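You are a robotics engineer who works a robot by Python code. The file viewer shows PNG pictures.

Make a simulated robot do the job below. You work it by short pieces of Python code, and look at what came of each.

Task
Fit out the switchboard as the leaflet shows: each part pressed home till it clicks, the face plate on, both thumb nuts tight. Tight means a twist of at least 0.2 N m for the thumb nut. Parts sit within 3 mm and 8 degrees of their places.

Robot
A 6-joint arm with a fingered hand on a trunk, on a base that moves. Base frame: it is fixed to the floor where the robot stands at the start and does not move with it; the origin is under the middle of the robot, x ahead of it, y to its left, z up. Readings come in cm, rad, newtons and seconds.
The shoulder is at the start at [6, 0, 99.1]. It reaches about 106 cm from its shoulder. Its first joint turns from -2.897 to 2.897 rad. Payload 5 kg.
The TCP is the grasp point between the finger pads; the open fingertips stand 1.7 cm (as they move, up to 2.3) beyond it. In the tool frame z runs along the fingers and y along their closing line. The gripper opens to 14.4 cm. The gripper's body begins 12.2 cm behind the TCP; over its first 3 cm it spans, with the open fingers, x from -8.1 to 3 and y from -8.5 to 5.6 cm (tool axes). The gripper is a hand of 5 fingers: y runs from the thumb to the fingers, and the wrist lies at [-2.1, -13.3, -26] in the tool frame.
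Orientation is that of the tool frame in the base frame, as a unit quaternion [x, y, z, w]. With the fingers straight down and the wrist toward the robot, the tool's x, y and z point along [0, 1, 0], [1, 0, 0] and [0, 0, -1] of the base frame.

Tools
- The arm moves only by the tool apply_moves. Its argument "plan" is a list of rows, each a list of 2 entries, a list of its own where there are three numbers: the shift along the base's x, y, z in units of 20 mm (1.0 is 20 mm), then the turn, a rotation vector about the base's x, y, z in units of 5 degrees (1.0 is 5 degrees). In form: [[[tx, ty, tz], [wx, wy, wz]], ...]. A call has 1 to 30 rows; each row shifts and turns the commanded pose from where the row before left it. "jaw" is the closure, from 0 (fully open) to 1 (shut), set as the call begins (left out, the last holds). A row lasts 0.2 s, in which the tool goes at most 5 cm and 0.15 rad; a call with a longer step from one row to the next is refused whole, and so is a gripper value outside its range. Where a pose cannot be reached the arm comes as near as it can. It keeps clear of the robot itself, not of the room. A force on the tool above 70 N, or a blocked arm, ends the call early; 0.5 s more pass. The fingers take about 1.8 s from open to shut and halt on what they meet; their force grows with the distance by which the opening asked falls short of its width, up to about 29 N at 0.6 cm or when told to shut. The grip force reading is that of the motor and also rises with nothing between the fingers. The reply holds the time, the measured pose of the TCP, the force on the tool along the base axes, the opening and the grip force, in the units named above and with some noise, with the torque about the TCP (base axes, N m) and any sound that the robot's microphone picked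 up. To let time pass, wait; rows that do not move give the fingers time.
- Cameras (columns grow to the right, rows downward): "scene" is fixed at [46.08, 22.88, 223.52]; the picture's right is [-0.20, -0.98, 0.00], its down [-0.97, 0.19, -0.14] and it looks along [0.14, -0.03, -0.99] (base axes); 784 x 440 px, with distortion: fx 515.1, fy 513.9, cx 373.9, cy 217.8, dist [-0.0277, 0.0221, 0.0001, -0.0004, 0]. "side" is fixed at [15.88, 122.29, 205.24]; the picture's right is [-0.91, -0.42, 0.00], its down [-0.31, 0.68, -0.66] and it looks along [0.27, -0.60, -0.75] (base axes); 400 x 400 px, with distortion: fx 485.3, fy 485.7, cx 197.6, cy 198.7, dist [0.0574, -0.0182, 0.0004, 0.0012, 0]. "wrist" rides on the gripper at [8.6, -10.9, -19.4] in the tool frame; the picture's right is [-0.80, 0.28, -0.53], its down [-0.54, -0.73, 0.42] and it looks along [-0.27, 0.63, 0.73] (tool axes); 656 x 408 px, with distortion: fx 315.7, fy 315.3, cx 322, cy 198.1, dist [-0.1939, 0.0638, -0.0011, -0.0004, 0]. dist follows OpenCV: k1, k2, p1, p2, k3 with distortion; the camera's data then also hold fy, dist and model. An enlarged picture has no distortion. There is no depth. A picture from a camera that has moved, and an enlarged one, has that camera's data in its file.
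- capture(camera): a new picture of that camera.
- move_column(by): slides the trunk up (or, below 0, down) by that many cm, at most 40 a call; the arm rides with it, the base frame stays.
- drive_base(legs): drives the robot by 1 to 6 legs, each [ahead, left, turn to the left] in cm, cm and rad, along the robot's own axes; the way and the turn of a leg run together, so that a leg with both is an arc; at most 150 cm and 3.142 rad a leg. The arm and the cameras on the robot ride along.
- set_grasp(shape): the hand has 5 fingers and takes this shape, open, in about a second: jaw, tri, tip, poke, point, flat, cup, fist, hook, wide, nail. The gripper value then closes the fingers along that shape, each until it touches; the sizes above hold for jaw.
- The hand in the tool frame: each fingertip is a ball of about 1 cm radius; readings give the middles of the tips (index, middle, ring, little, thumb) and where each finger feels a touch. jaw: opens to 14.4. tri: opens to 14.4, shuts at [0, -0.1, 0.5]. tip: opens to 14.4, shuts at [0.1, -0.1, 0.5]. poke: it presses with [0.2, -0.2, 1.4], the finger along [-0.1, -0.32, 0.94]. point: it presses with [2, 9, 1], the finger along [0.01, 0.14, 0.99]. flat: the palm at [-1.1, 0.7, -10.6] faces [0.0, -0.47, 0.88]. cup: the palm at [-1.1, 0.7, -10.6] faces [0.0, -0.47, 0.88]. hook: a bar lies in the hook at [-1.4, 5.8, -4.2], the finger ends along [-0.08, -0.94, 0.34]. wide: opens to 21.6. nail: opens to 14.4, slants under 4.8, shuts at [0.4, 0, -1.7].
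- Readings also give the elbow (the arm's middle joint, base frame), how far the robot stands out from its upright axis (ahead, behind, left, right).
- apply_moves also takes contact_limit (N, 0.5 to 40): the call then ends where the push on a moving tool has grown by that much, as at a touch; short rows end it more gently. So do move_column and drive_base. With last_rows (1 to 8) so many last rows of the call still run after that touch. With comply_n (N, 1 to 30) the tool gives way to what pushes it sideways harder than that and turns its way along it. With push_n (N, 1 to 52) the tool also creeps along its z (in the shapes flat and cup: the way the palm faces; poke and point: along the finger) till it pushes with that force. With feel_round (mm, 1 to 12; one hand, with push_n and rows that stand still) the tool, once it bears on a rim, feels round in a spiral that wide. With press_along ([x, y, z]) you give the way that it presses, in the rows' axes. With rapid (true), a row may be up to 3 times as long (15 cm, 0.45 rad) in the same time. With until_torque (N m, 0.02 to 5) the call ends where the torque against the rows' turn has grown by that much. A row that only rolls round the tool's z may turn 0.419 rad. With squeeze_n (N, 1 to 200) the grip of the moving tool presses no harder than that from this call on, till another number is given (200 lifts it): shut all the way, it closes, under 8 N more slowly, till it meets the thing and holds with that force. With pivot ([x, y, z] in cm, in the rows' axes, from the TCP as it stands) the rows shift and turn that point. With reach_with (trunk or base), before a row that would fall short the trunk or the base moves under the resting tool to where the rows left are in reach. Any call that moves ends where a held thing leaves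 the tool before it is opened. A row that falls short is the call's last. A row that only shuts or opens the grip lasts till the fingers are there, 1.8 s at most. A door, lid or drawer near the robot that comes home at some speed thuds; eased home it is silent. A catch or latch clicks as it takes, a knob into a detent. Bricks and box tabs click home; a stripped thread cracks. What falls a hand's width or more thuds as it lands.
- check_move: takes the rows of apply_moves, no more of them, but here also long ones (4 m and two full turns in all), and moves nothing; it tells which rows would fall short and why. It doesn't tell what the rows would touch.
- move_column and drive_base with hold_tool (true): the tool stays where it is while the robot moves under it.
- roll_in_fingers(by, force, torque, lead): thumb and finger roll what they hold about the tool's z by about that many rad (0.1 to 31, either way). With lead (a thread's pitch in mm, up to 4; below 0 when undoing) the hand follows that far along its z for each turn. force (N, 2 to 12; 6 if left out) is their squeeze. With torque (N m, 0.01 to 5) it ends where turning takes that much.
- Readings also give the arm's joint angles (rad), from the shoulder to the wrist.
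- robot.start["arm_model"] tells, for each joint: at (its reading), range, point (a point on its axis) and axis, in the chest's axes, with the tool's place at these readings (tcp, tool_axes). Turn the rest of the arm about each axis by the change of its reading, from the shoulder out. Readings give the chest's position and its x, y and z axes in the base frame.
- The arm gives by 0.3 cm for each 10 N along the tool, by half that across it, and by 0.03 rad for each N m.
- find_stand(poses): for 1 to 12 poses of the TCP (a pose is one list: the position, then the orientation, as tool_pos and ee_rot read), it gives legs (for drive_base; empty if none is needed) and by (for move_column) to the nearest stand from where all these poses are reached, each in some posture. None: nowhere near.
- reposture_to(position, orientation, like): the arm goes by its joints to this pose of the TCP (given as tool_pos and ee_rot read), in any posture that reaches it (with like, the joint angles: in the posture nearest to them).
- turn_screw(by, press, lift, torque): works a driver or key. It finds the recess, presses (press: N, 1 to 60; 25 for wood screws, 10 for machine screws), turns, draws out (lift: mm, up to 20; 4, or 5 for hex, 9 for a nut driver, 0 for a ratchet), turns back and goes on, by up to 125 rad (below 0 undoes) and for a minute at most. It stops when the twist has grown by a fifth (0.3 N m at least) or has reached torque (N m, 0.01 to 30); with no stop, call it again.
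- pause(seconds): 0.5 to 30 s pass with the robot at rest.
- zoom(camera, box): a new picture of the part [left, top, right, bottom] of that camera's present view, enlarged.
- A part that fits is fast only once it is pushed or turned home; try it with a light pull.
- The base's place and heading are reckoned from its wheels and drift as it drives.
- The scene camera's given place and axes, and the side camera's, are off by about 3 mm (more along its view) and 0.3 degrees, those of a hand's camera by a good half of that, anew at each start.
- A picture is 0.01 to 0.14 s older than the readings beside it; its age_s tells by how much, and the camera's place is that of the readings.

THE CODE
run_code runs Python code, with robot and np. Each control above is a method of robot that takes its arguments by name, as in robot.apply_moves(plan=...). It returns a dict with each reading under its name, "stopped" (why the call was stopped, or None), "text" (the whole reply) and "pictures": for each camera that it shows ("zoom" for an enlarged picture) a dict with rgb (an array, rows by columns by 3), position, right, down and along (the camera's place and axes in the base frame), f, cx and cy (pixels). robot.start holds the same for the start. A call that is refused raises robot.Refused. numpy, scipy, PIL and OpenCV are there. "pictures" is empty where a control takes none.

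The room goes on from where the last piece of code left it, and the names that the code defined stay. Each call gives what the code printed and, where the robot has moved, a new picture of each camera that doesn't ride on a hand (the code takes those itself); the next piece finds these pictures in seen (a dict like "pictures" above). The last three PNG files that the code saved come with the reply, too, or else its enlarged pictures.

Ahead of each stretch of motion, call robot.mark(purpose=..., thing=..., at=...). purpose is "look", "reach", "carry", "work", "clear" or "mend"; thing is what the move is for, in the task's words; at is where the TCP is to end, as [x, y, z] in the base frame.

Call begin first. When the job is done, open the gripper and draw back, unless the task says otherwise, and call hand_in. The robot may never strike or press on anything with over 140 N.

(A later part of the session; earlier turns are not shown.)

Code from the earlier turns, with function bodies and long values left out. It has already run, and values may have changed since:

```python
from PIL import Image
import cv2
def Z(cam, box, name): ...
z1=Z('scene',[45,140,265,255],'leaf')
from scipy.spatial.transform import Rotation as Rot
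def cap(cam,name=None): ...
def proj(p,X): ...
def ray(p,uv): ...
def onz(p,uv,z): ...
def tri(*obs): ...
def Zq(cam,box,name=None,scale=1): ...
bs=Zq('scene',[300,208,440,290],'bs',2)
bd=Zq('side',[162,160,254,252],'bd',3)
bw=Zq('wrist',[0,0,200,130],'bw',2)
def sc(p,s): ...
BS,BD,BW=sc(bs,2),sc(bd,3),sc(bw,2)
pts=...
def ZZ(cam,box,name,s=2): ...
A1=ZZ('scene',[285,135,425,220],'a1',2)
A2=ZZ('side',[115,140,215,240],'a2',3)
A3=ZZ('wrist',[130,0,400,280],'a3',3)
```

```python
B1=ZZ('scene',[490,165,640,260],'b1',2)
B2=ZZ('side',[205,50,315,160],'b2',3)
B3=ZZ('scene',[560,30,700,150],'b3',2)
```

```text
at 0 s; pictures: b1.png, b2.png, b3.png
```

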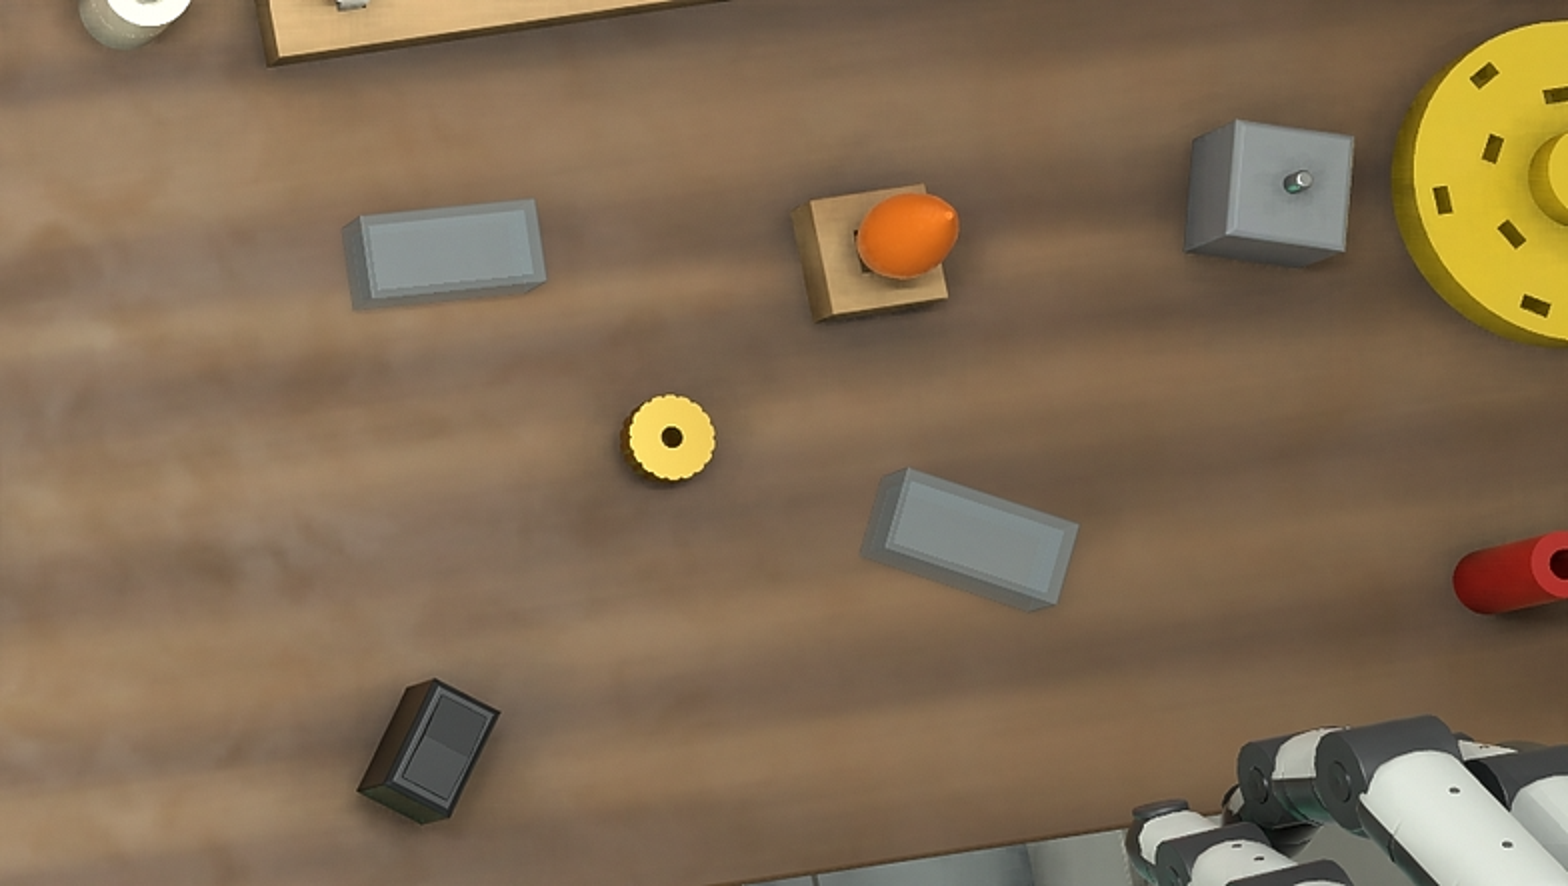

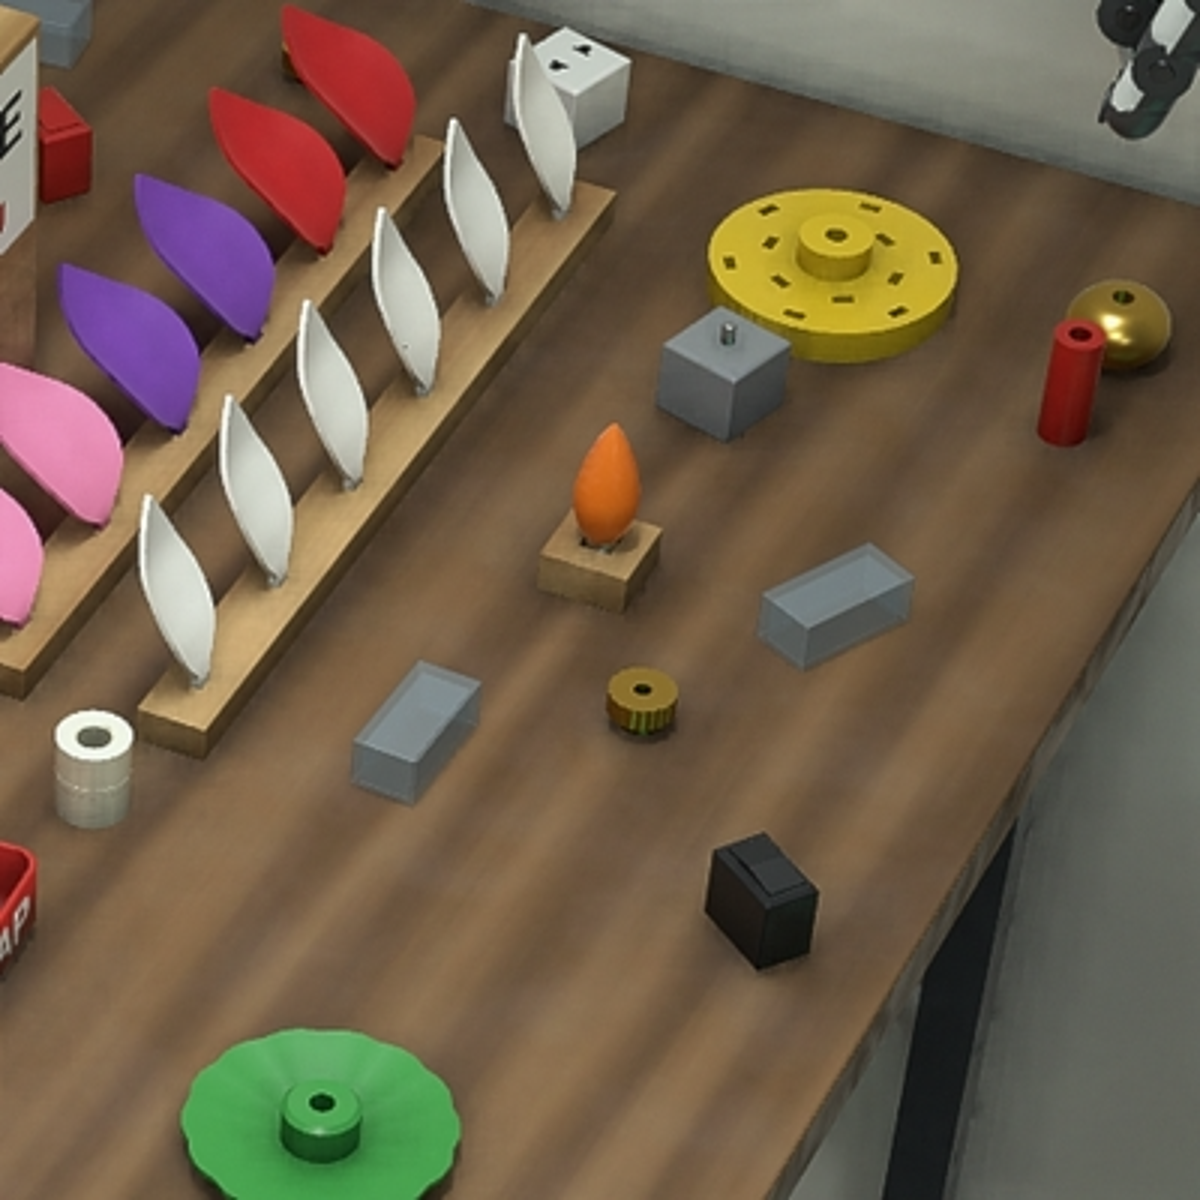

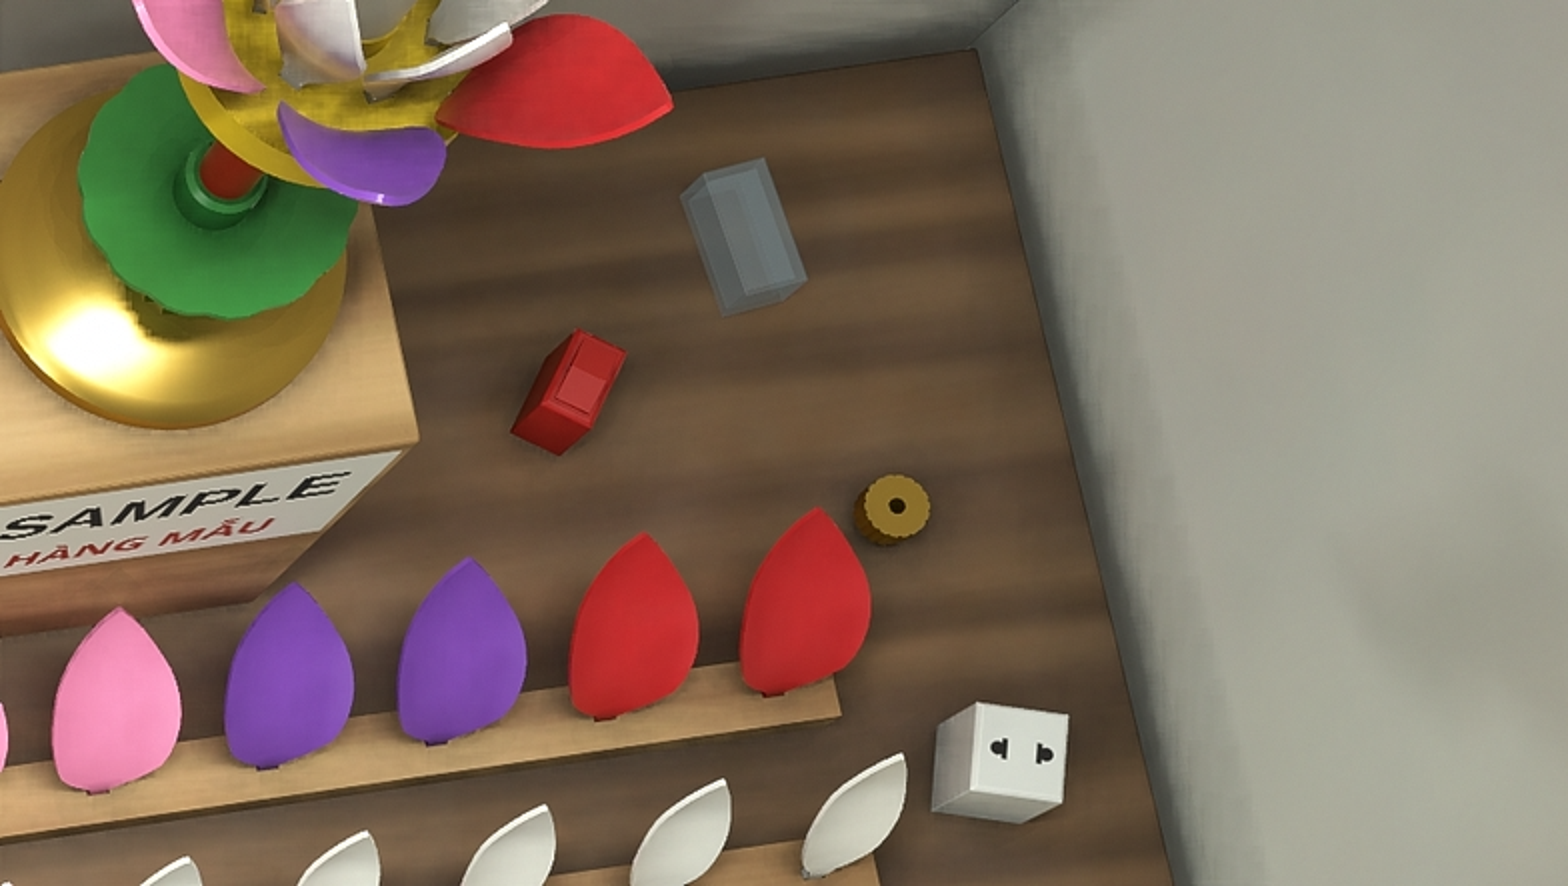

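```python
C1=ZZ('scene',[390,0,630,130],'c1',2)
C2=ZZ('side',[110,0,250,140],'c2',3)
C3=ZZ('side',[40,130,150,260],'c3',3)
```

```text
at 0 s; pictures: c1.png, c2.png, c3.png
```

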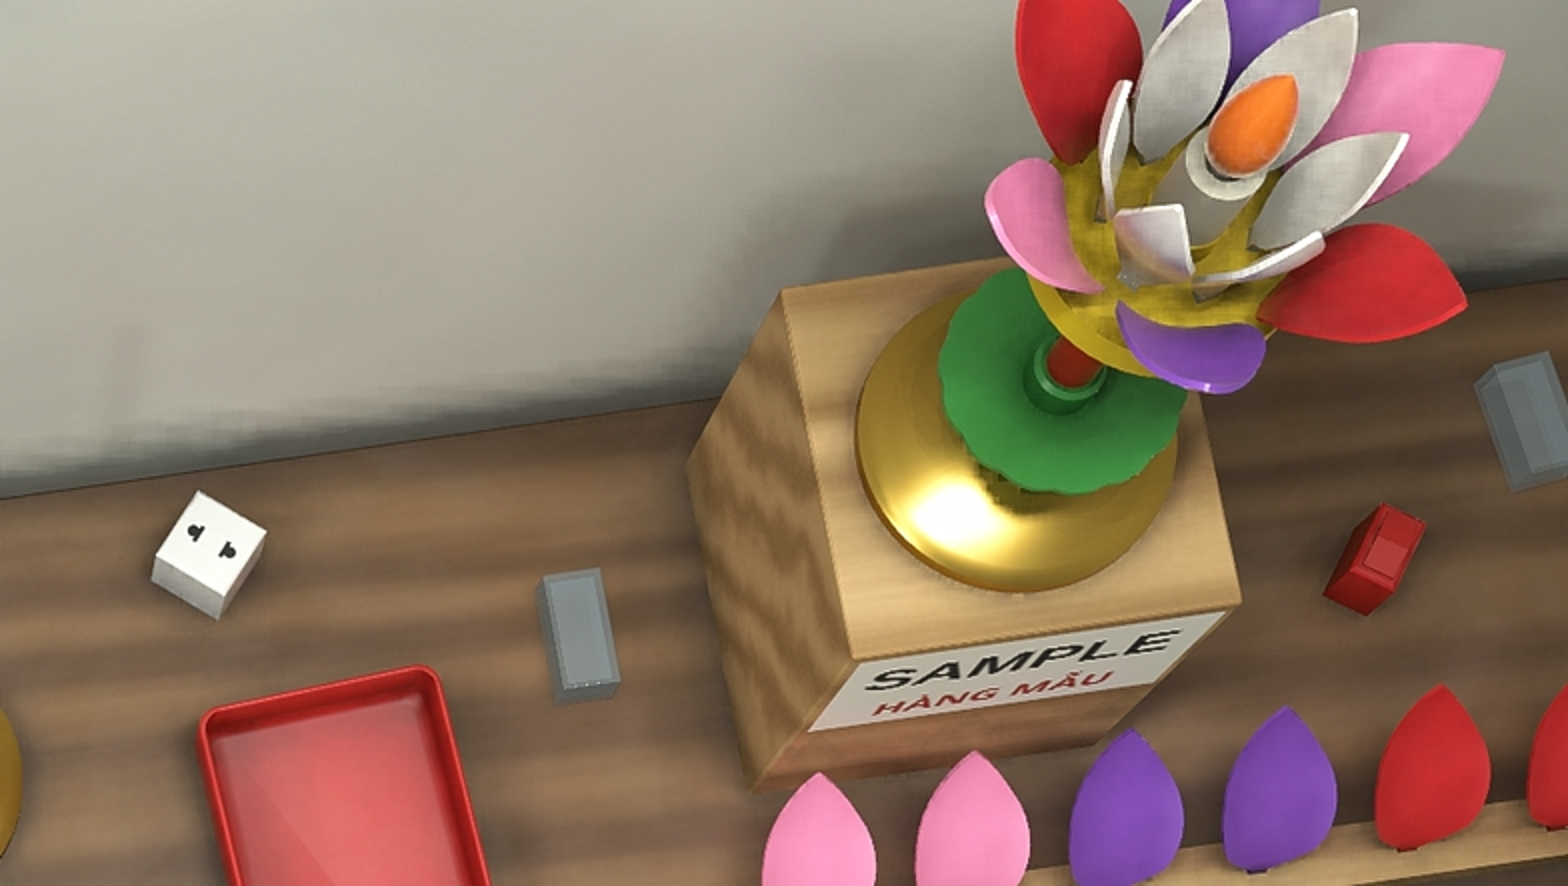

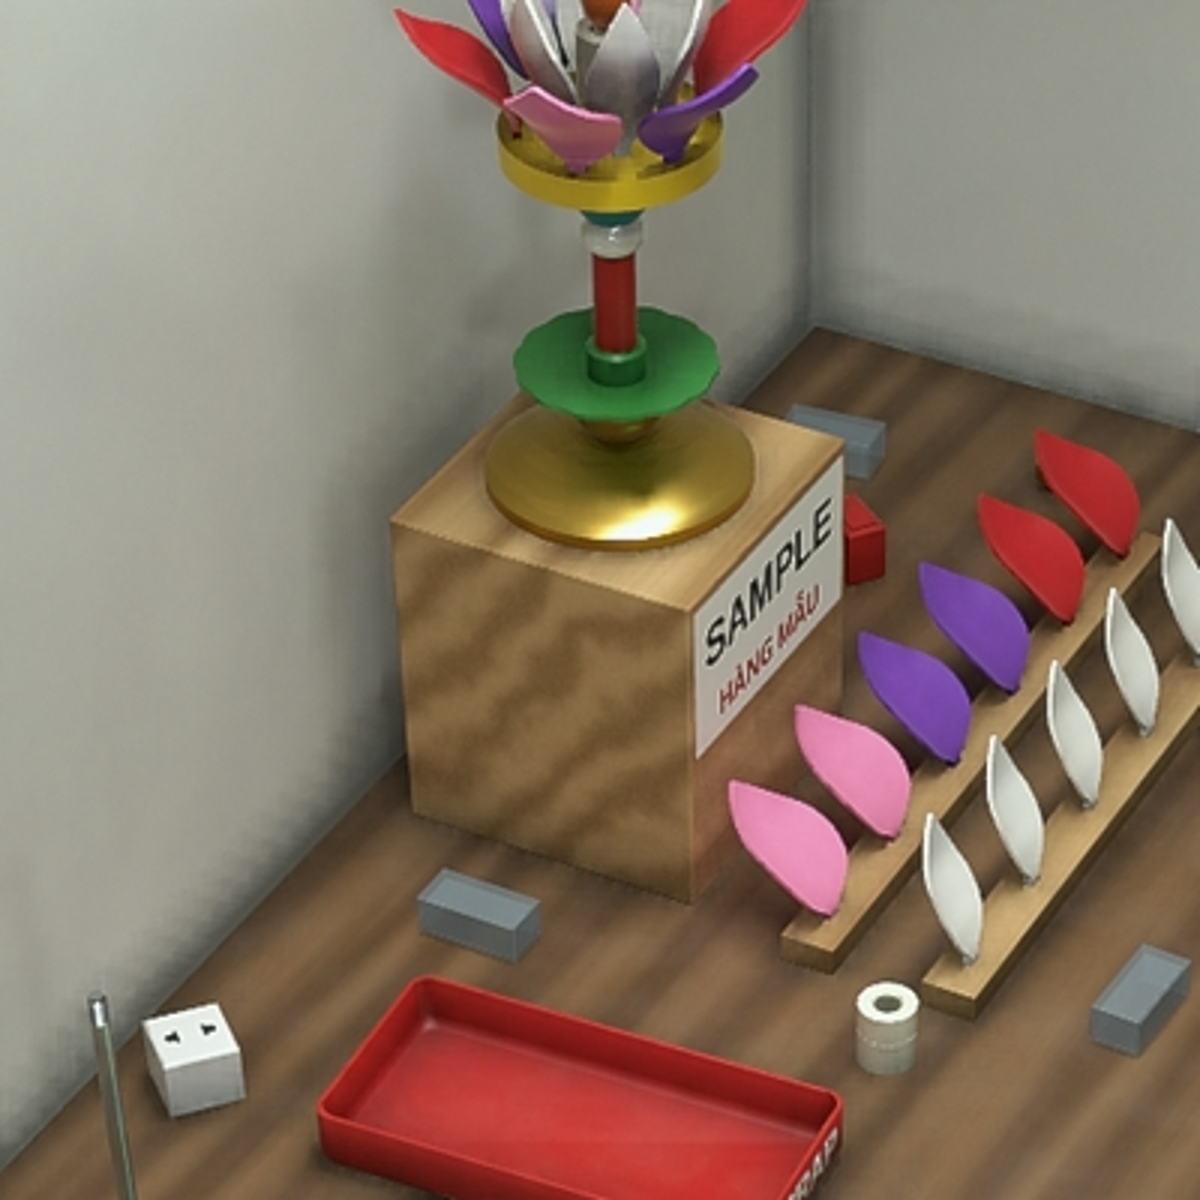

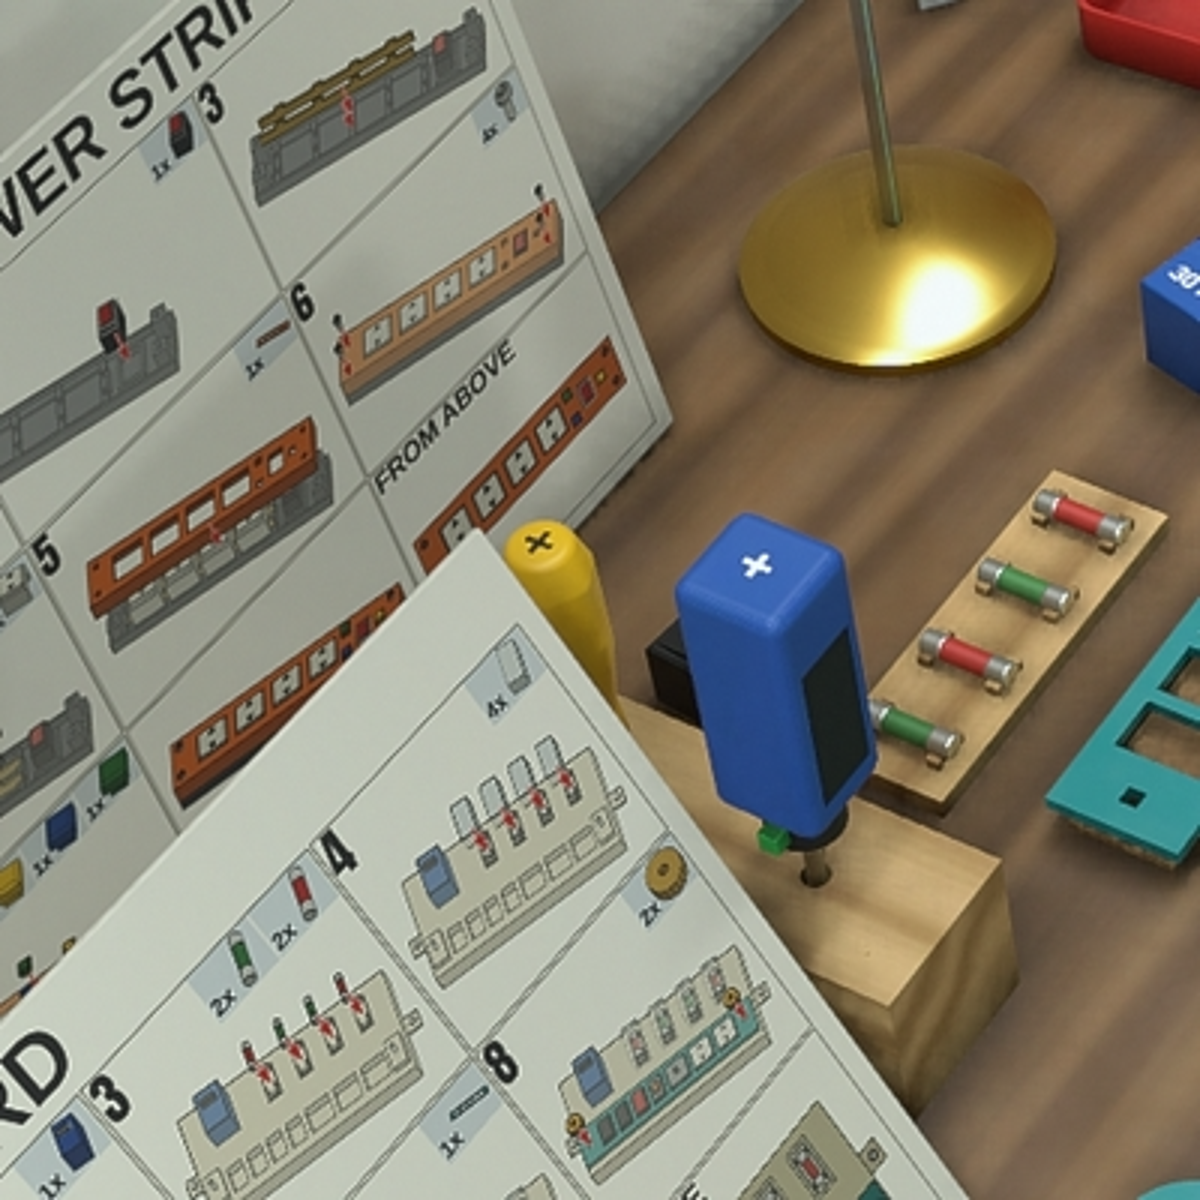

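```python
for i in range(4):
    r=robot.capture(camera='wrist'); p=r['pictures']['wrist']
    print(p['position'],p['right'],p['along'], [k for k in r.keys()] if i==0 else '')
print(r['text'])
from scipy.optimize import least_squares
for p in (BS,A1,B1,B3,C1): p['cam']='scene'
for p in (BD,A2,B2,C2,C3): p['cam']='side'
for p in (BW,A3): p['cam']='wrist'
pts.update({
'brkFL':[(A1,(1019,176)),(A2,(465,248)),(BW,(993,54))],
'brkFR':[(A1,(1232,194)),(A2,(598,147)),(BW,(1103,174))],
'brkNR':[(A1,(1221,321)),(A2,(684,200)),(BW,(1019,183))],
'brkNL':[(A1,(1008,303)),(A2,(550,301)),(BW,(905,61))],
'plFL':[(A1,(267,640)),(A2,(342,919))],
'plFR':[(A1,(1398,476)),(A2,(879,223)),(BW,(1039,374))],
'plNR':[(A1,(1430,675)),(A2,(1037,281)),(BW,(930,433))],
'plNL':[(A1,(293,839)),(A2,(514,993))],
'plhR':[(A1,(1361,582)),(A2,(934,281)),(BW,(948,371))],
'plhL':[(A1,(333,731)),(A2,(454,916))],
'nut1':[(B1,(672,437)),(B2,(642,689)),(A3,(1053,927))],
'regshaft':[(B1,(1302,179)),(B2,(728,328))],
'regNL':[(B1,(1229,235)),(B2,(729,380))],
'flame':[(B1,(951,214)),(B2,(615,423)),(A3,(1263,895))],
'boxFL':[(C1,(782,290)),(C2,(390,520)),(A3,(1364,224))],
'boxNL':[(C1,(851,659)),(C2,(690,611)),(A3,(1284,331))],
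'boxNR':[(C1,(1241,600)),(C2,(845,440)),(A3,(1503,521))],
'corner':[(B3,(976,48)),(C2,(815,327))],
's1h1':[(C1,(196,532)),(C2,(173,1038)),(A3,(959,147))],
's1h2':[(C1,(227,550)),(C2,(208,1029)),(A3,(968,167))],
's2h1':[(B3,(999,748)),(B2,(558,65))],
's2h2':[(B3,(1044,753)),(B2,(583,49))],
})
CAL={'scene':np.zeros(6),'side':np.zeros(6),'wrist':np.zeros(6)}
def corr(p,c=None):
    if c is None: c=CAL[p['cam']]
    q=dict(p); R=np.c_[p['right'],p['down'],p['along']]
    U,_,Vt=np.linalg.svd(R); R=U@Vt
    q['position']=np.array(p['position'])+R@c[:3]
    R2=R@Rot.from_rotvec(np.radians(c[3:])).as_matrix()
    q['right'],q['down'],q['along']=R2.T
    return q
flat=[['FL','FR','NR','NL','p7FL','p6FL','p6FR','p7NL'],['plFL','plFR','plNR','plNL','plhR','plhL'],['boxFL','boxNL','boxNR'],['s1h1','s1h2','s2h1','s2h2'],['brkFL','brkFR','brkNR','brkNL']]
def BA(verbose=True):
    global CAL,P3
    keys=list(pts); X0=np.array([tri(*pts[k])[0] for k in keys])
    cams=['scene','side','wrist']
    sig={'scene':np.array([.3,.3,.6,.3,.3,.3]),'side':np.array([.3,.3,.6,.3,.3,.3]),'wrist':np.array([.17,.17,.3,.17,.17,.17])}
    views={}
    for i,k in enumerate(keys):
        for p,uv in pts[k]: views.setdefault(id(p),[p,[],[]]); views[id(p)][1].append(i); views[id(p)][2].append(uv)
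    def f(x,det=False):
        c={n:x[6*i:6*i+6] for i,n in enumerate(cams)}; X=x[18:].reshape(-1,3); res=[]; D=[]
        for p,ii,uv in views.values():
            q=corr(p,c[p['cam']]); e=proj(q,X[ii])-np.array(uv)
            d=np.linalg.norm(X[ii]-q['position'],axis=1)[:,None]
            e=e*d/p['f']
            res.append((e/0.04).ravel()); D+= [(keys[i],p['cam'],ee) for i,ee in zip(ii,e)]
        for n in cams: res.append(c[n]/sig[n])
        for g in flat:
            z=np.array([X[keys.index(k),2] for k in g]); res.append((z-z.mean())/0.02)
        return D if det else np.concatenate(res)
    s=least_squares(f,np.r_[np.zeros(18),X0.ravel()],loss='soft_l1',f_scale=2)
    CAL={n:s.x[6*i:6*i+6] for i,n in enumerate(cams)}; P3=dict(zip(keys,s.x[18:].reshape(-1,3)))
    if verbose:
        print(CAL)
        for k,c,e in f(s.x,True):
            if np.linalg.norm(e)>0.1: print('big',k,c,e)
BA()
for k,v in P3.items(): print(k,v)
```

```text
[ 23.55 -21.2  129.09] [ 0.28 -0.8   0.53] [ 0.62 -0.27 -0.73] ['stopped', 'text', 'taken', 'pictures']
[ 23.55 -21.2  129.09] [ 0.28 -0.8   0.53] [ 0.62 -0.27 -0.73] 
[ 23.55 -21.2  129.09] [ 0.28 -0.8   0.53] [ 0.62 -0.27 -0.73] 
[ 23.55 -21.2  129.09] [ 0.28 -0.8   0.53] [ 0.62 -0.27 -0.73] 
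taken
{'scene': array([ 0.29,  0.15,  0.28, -0.14, -0.25,  0.14]), 'side': array([ 0.  , -0.03, -0.55, -0.15, -0.21, -0.01]), 'wrist': array([-0.03, -0.08,  0.11, -0.12,  0.09, -0.08])}
big regNL side [0.19 0.01]
big boxNL scene [0.1  0.02]
FL [66.08 37.95 79.87]
FR [64.37  6.31 79.87]
NR [48.63  7.13 79.86]
NL [50.27 38.78 79.86]
studR [52.06  8.67 82.27]
studL [53.57 36.93 82.25]
scrR [56.34  5.53 78.08]
scrL [58.15 39.64 78.19]
p7FL [54.18 14.05 79.87]
p6FL [54.41 18.48 79.87]
p6FR [54.2  14.87 79.85]
p7NL [50.53 14.28 79.86]
brkFL [83.34 14.68 82.  ]
brkFR [81.68  9.12 82.  ]
brkNR [78.25 10.17 82.02]
brkNL [79.93 15.69 82.01]
plFL [75.38 37.26 79.21]
plFR [73.69  5.99 79.2 ]
plNR [68.15  6.3  79.21]
plNL [69.82 37.56 79.21]
plhR [71.04  7.64 79.23]
plhL [72.56 35.92 79.22]
nut1 [ 57.13 -30.92  78.87]
regshaft [ 60.84 -50.63  81.19]
regNL [ 59.75 -48.33  80.56]
flame [ 61.52 -38.45  84.59]
boxFL [102.86 -25.25  94.31]
boxNL [ 86.91 -24.38  94.31]
boxNR [ 86.21 -40.28  94.33]
corner [103.28 -75.31  77.21]
s1h1 [102.9   -1.9   80.69]
s1h2 [101.77  -3.12  80.69]
s2h1 [ 73.62 -65.97  80.69]
s2h2 [ 73.08 -67.62  80.68]
at 0 s; pictures: none, as the robot has not moved
```

```python
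def T(*obs): 
    X,e=tri(*[(corr(p),uv) for p,uv in obs]); return X
def OZ(p,uv,z): return onz(corr(p),uv,z)
print('table z', T((BD,(72,918)),) if False else '', T((C1,(752,792)),(C2,(692,903))), T((A1,(1214,360)),(A2,(689,302)),(BW,(1009,280))), T((A1,(1006,341)),(A2,(558,402)),(BW,(899,167))))
print('cov1',[T((B1,a),(B2,b)) for a,b in [((361,215),(352,740)),((535,199),(421,660)),((547,280),(482,682)),((372,299),(416,764))]])
print('cov2',[T((B1,a),(B2,b)) for a,b in [((908,468),(762,593)),((1079,524),(868,542)),((1057,603),(914,579)),((885,546),(806,631))]])
print('cov3',[T((C1,a),(C2,b)) for a,b in [((543,574),(419,899)),((600,568),(446,868)),((620,682),(541,901)),((562,689),(516,931))]])
print('sw2',[T((B1,a),(B2,b)) for a,b in [((435,678),(713,850)),((501,712),(764,832)),((451,818),(819,889)),((385,785),(767,908))]])
print('yellow top',T((z1 | {'cam':'scene'},(731,41)),(C3,(539,542))),'blue top',T((z1| {'cam':'scene'},(741,150)),(C3,(757,565))))
print('leaflet top right',T((z1| {'cam':'scene'},(638,62)),(C3,(477,528))))
print('petal red tip',T((B3,(819,508)),(B2,(285,5))),'white tip',T((B3,(904,754)),(B2,(523,35))))
print('lamp petals',T((C1,(1030,160)),(C2,(535,88))),T((C1,(1210,392)),(C2,(753,66))))
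print('red tube',T((B1,(1562,563)),(B2,(1080,333))))
AM=robot.start['arm_model']
q0=np.array(AM['at']); JP=np.array(AM['point']); JA=np.array(AM['axis']); JR=np.array(AM['range'])
def fk(q):
    R=np.eye(3); t=np.zeros(3); P=[]
    for i in range(7):
        P.append(R@JP[i]+t)
        if i==2: continue
        a=JA[i]/np.linalg.norm(JA[i]); Ri=Rot.from_rotvec(a*(q[i]-q0[i])).as_matrix()
        t=t+R@(JP[i]-Ri@JP[i]); R=R@Ri
    return R@np.array(AM['tcp'])+t, R@np.array(AM['tool_axes']).T, np.array(P)
print(fk(q0))
```

```text
table z  [ 87.11 -24.56  77.44] [78.26 10.17 77.72] [79.94 15.69 77.64]
cov1 [array([ 65.66, -23.03,  79.45]), array([ 65.05, -28.37,  79.49]), array([ 62.53, -28.13,  79.48]), array([ 63.05, -22.76,  79.43])]
cov2 [array([ 54.73, -37.44,  79.52]), array([ 52.05, -42.08,  79.52]), array([ 49.83, -40.92,  79.3 ]), array([ 52.56, -36.26,  79.28])]
cov3 [array([ 98.25, -17.08,  79.41]), array([ 98.02, -19.61,  79.55]), array([ 92.67, -19.28,  79.52]), array([ 92.77, -16.66,  79.58])]
sw2 [array([ 51.3 , -21.57,  80.44]), array([ 49.93, -23.25,  80.46]), array([ 47.13, -20.99,  80.57]), array([ 48.49, -19.3 ,  80.54])]
yellow top [87.15 46.82 97.19] blue top [ 78.38  46.85 100.16]
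leaflet top right [ 84.72  51.9  104.03]
petal red tip [ 83.39 -59.23  84.83] white tip [ 73.01 -58.9   86.35]
lamp petals [ 95.14 -26.13 117.17] [ 85.86 -29.26 118.52]
red tube [ 47.91 -54.66  82.16]
(array([ 34.42, -29.79,  10.57]), array([[ 0.,  1.,  0.],
       [ 1., -0., -0.],
       [-0.,  0., -1.]]), array([[  6.  ,   0.02, -17.14],
       [  6.  ,   0.02,   0.02],
       [  4.76,   2.63,  10.23],
       [  3.49,   5.33,  35.13],
       [  9.19,  -6.73,  38.25],
       [ 21.08, -31.91,  36.6 ],
       [ 25.3 , -31.91,  31.  ]]))
at 0 s; pictures: none, as the robot has not moved
```

```python
E1=ZZ('scene',[360,230,784,440],'e1',2)
E2=ZZ('side',[230,0,400,400],'e2',3)
E3=ZZ('scene',[130,30,420,230],'e3',2)
for p,c in ((E1,'scene'),(E2,'side'),(E3,'scene')): p['cam']=c
```

```text
at 0 s; pictures: e1.png, e2.png, e3.png
```

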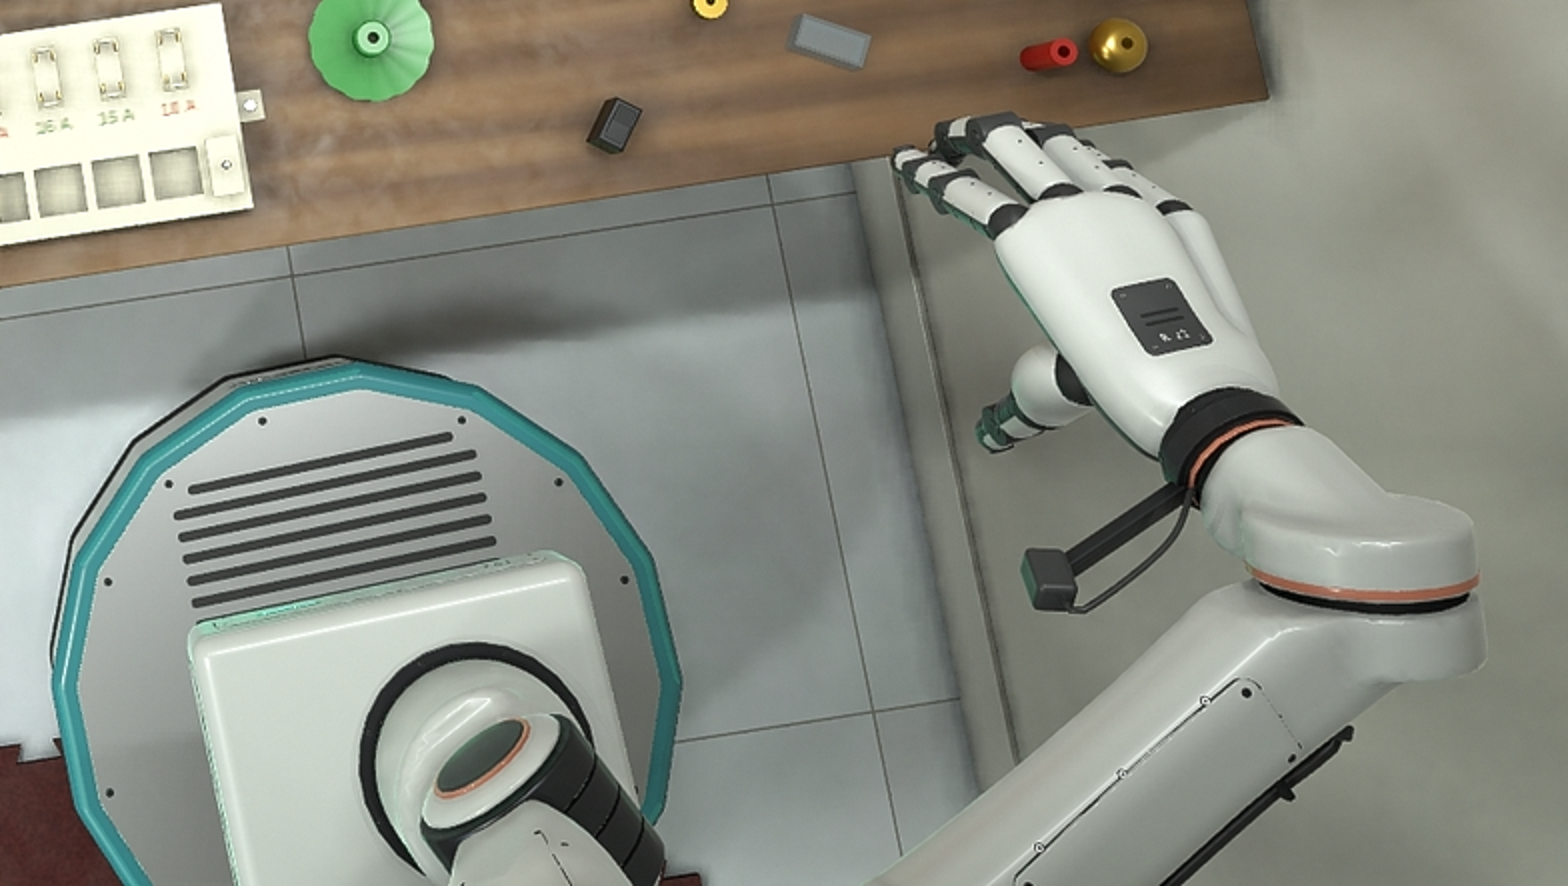

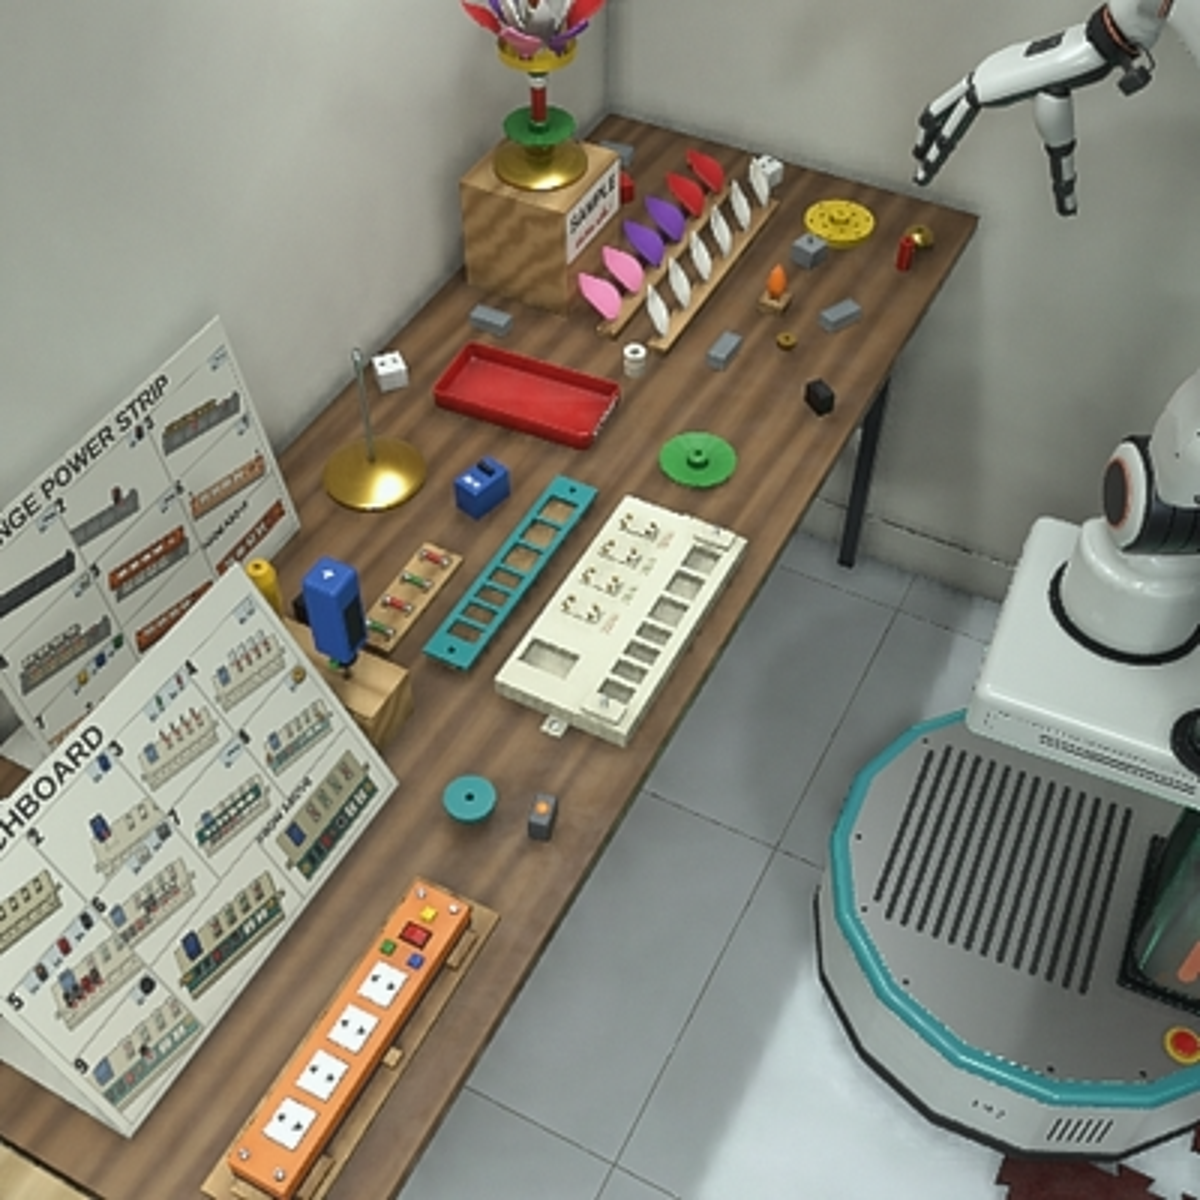

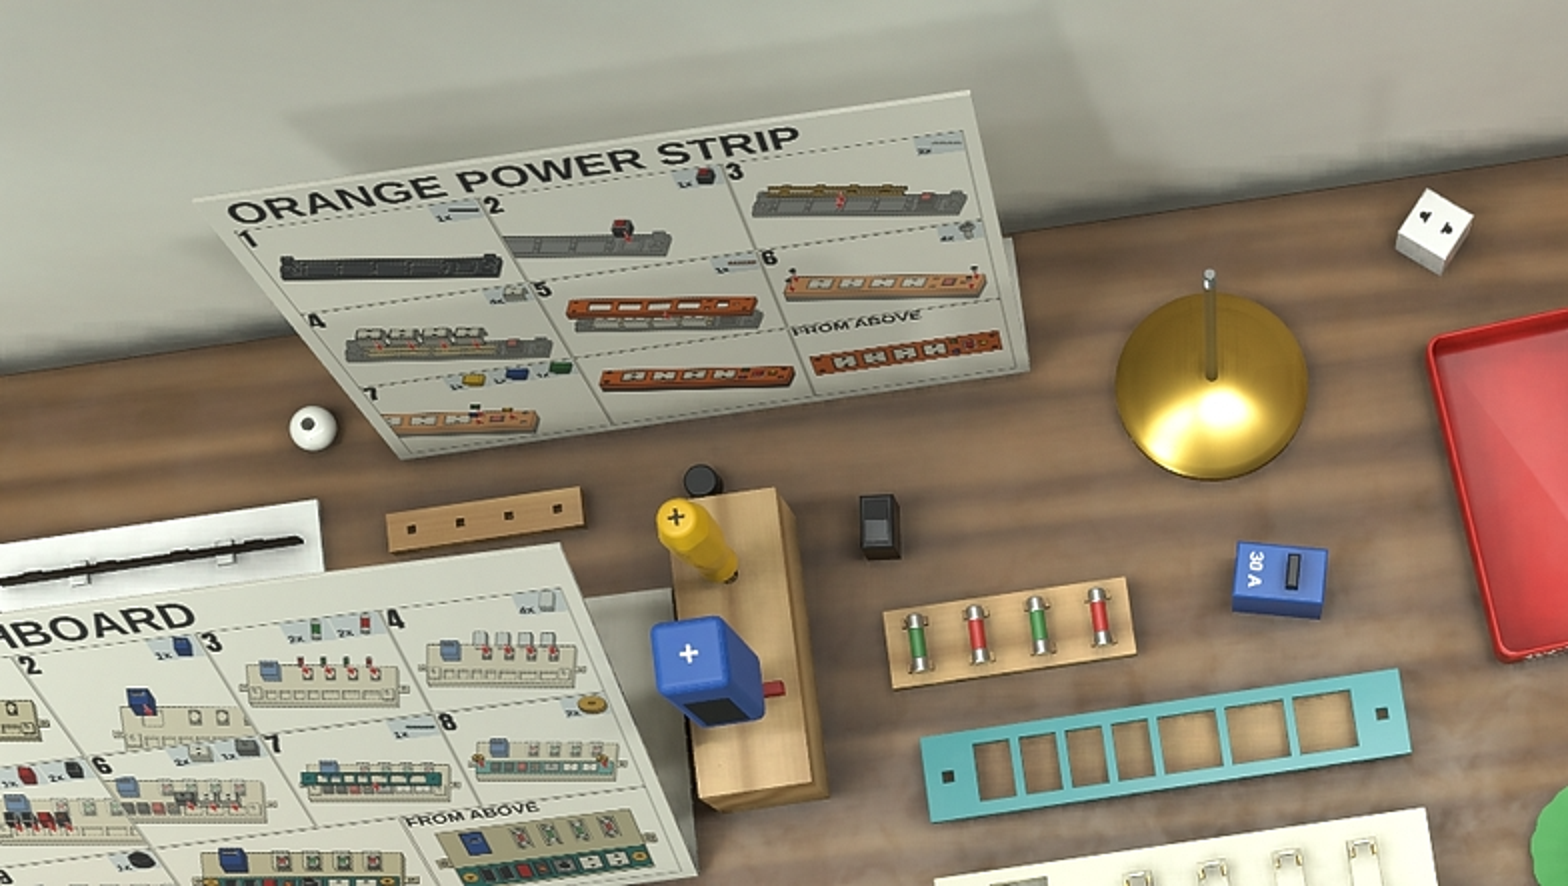

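```python
ZT=77.6
print('chest box',T((E1,(200,640)),(E2,(978,695))),T((E1,(565,565)),(E2,(1040,520))))
print('table front',OZ(E1,(0,287),ZT),OZ(E1,(1268,97),ZT),'back',OZ(E3,(0,378),ZT),OZ(E3,(1560,156),ZT))
print('leg foot',OZ(E2,(847,565),0))
print('leaf2 bottom',OZ(E3,(403,459),ZT),OZ(E3,(1016,374),ZT),'top',T((E3,(970,92)),(E2,(218,316))))
print('leaf1 bottom R',OZ(E3,(696,876),ZT))
print('rod',T((E3,(1210,275)),(E2,(357,350))),T((E3,(1211,378)),(E2,(371,458))))
print('stand top NR',T((E3,(812,783)),(C3,(1001,860))),T((E3,(698,797)),(C3,(888,1004))))
zs=T((E3,(812,783)),(C3,(1001,860)))[2]
print('stand far',OZ(E3,(776,488),zs),OZ(E3,(668,501),zs))
print('knob',OZ(E3,(700,479),79.3),'sw1',OZ(A1,(167,128),80.5))
print('red sw',[OZ(B3,u,80.5) for u in [(579,329),(627,350),(590,424),(543,403)]])
print('cov4',[OZ(B3,u,79.5) for u in [(705,173),(765,158),(807,280),(746,295)]])
print('nut2',OZ(B3,(897,506),78.85))
print('sock2',[OZ(B3,u,80.6) for u in [(976,701),(1069,713),(1063,804),(970,792)]])
print('sock1',[OZ(C1,u,80.6) for u in [(199,490),(267,531),(223,594),(157,553)]])
print('reg',[OZ(B1,u,80.55) for u in [(1237,120),(1355,136),(1346,252),(1229,235)]])
z5=Zq('scene',[220,230,340,300]); z5['cam']='scene'
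print('ind',[OZ(z5,u,80.5) for u in [(278,312),(356,281),(373,324),(296,358)]])
print('right wall base',OZ(E1,(905,200),10),OZ(E1,(1017,760),10),OZ(E1,(860,200),0),OZ(E1,(980,780),0))
def Rt(psi,tx=0,ty=0):
    # yaw psi of closing line; tx: lean about tool x, ty: lean about tool y (deg)
    a=np.radians(psi); R=np.array([[-np.sin(a),np.cos(a),0],[np.cos(a),np.sin(a),0],[0,0,-1]]).T
    return R@Rot.from_rotvec([0,np.radians(ty),0]).as_matrix()@Rot.from_rotvec([np.radians(tx),0,0]).as_matrix()
IDX=[0,1,3,4,5,6]
def ik(p,R,base=(0,0,0),h=99.05,qi=None):
    Rb=Rot.from_rotvec([0,0,base[2]]).as_matrix()
    pl=Rb.T@(np.array(p,float)-[base[0],base[1],h]); Rl=Rb.T@R
    qi=q0.copy() if qi is None else np.array(qi,float)
    def f(x):
        q=np.zeros(7);q[IDX]=x; t,Rr,_=fk(q)
        return np.r_[t-pl,20*Rot.from_matrix(Rr@Rl.T).as_rotvec()]
    s=least_squares(f,np.clip(qi[IDX],JR[IDX,0]+.011,JR[IDX,1]-.011),bounds=(JR[IDX,0]+.01,JR[IDX,1]-.01),max_nfev=60)
    q=np.zeros(7);q[IDX]=s.x
    return q,np.linalg.norm(s.fun)
for name,p,psi in [('brk',(80.8,12.4,81),-16.6),('brkP',(62,32.5,82),87),('fuse',(79,36,79),87),('p1',(53.3,33.5,81),-3)]:
    for b in [(0,0,0),(15,-5,0),(20,-5,0)]:
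        print(name,b,*ik(p,Rt(psi),b))
```

```text
chest box [18.2  17.64 79.05] [18.32 -9.69 80.43]
table front [46.53 27.17 77.6 ] [ 41.42 -71.67  77.6 ] back [112.09  93.45  77.6 ] [106.5  -12.28  77.6 ]
leg foot [ 50.07 -67.88   0.  ]
leaf2 bottom [101.15  67.78  77.6 ] [98.79 26.68 77.6 ] top [104.    25.36 107.61]
leaf1 bottom R [69.7 53.3 77.6]
rod [95.14 13.97 97.55] [95.07 14.21 80.75]
stand top NR [72.93 43.83 84.49] [73.37 50.86 84.64]
stand far [91.95 42.76 84.49] [92.48 49.61 84.49]
knob [95.27 48.31 79.3 ] sw1 [89.7  37.24 80.5 ]
red sw [array([ 93.67, -54.41,  80.5 ]), array([ 92.44, -56.06,  80.5 ]), array([ 89.75, -53.82,  80.5 ]), array([ 90.96, -52.22,  80.5 ])]
cov4 [array([ 99.39, -61.63,  79.5 ]), array([ 99.53, -64.17,  79.5 ]), array([ 94.18, -64.45,  79.5 ]), array([ 94.06, -61.88,  79.5 ])]
nut2 [ 84.48 -65.84  78.85]
sock2 [array([ 75.68, -65.65,  80.6 ]), array([ 74.49, -69.09,  80.6 ]), array([ 70.98, -67.85,  80.6 ]), array([ 72.17, -64.42,  80.6 ])]
sock1 [array([104.85,  -2.49,  80.6 ]), array([102.35,  -5.07,  80.6 ]), array([99.86, -2.52, 80.6 ]), array([102.32,  -0.03,  80.6 ])]
reg [array([ 63.06, -49.51,  80.55]), array([ 61.86, -52.89,  80.55]), array([ 58.45, -51.68,  80.55]), array([ 59.66, -48.34,  80.55])]
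ind [array([54.59, 53.05, 80.5 ]), array([55.24, 49.48, 80.5 ]), array([53.26, 49.07, 80.5 ]), array([52.47, 52.62, 80.5 ])]
right wall base [ 36.21 -72.28  10.  ] [-24.53 -68.56  10.  ] [ 36.8  -71.56   0.  ] [-29.1  -68.17   0.  ]
brk (0, 0, 0) [-0.23  0.69  0.    1.4  -0.76  0.64  0.79] 3.683175631485987e-14
brk (15, -5, 0) [-0.39  0.37  0.    1.91 -1.04  0.59  1.25] 5.540063243193064e-14
brk (20, -5, 0) [-0.43  0.26  0.    2.06 -1.12  0.58  1.37] 2.6960617410831e-14
brkP (0, 0, 0) [-0.32  0.61  0.    1.51  0.48  1.08 -1.94] 2.7717991915016538e-14
brkP (15, -5, 0) [-0.52  0.32  0.    1.95  0.69  0.82 -1.87] 5.1306331816197285e-14
brkP (20, -5, 0) [-0.57  0.22  0.    2.09  0.75  0.75 -1.87] 1.0697460929254083e-11
fuse (0, 0, 0) [-0.29  1.38  0.    0.21  0.16  1.58 -1.77] 0.6653120511016472
fuse (15, -5, 0) [-0.43  0.78  0.    1.29  0.48  1.04 -1.8 ] 1.1396561907963225e-14
fuse (20, -5, 0) [-0.47  0.66  0.    1.5   0.56  0.94 -1.83] 4.896843619812639e-13
p1 (0, 0, 0) [-0.76  0.29  0.    2.03 -1.12  0.65  1.41] 5.035216918012737e-14
p1 (15, -5, 0) [-1.1   0.17  0.    2.19 -1.18  0.86  1.64] 6.511286952837204e-12
p1 (20, -5, 0) [-1.21  0.12  0.    2.25 -1.18  0.93  1.7 ] 4.069058533390094e-14
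at 0 s; pictures: 038_zoom.png
```

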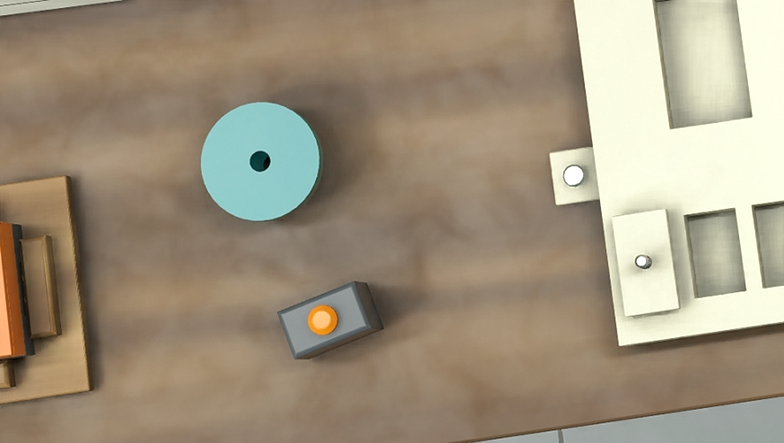

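```python
robot.mark(purpose='reach',thing='breaker',at=[80.8,12.4,80.3])
r=robot.set_grasp(shape='tip')
print(r['text'])
H1=ZZ('scene',[590,230,784,400],'h1',2)
H2=ZZ('side',[290,0,400,100],'h2',3)
w=cap('wrist','w')
```

```text
clock: 0.9
tool_pos: [34.26, -29.73, 109.66]
ee_rot: [0.708, 0.707, 0.0, 0.0]
wrist_force: [0.2, 0.5, 0.6]
moment: [0.0, 0.01, 0.04]
width: 14.0
grip_force: 0.1
shape: tip
fingertips: [[-0.03, 7.56, 0.59], [-1.38, -0.52, -6.13], [-3.61, -0.99, -7.58], [-5.18, -1.34, -8.04], [0.0, -8.29, 0.33]]
joint angles: [1.129, -0.278, 0.0, 1.906, 0.173, 1.497, -1.679]
elbow: [3.67, 5.06, 134.31]
trunk travel left (down, up): [-40.0, 19.0]
robot x, y, heading: [-0.22, -0.34, -0.001]
stands out: [43.4, 31.9, 31.9, 38.7]
chest position: [-0.01, 0.03, 99.05]
chest axes: [[1.0, 0.0, 0.0], [0.0, 1.0, 0.0002], [0.0, -0.0002, 1.0]]
at 1 s; pictures: scene, side, h1.png, h2.png, w.png
```

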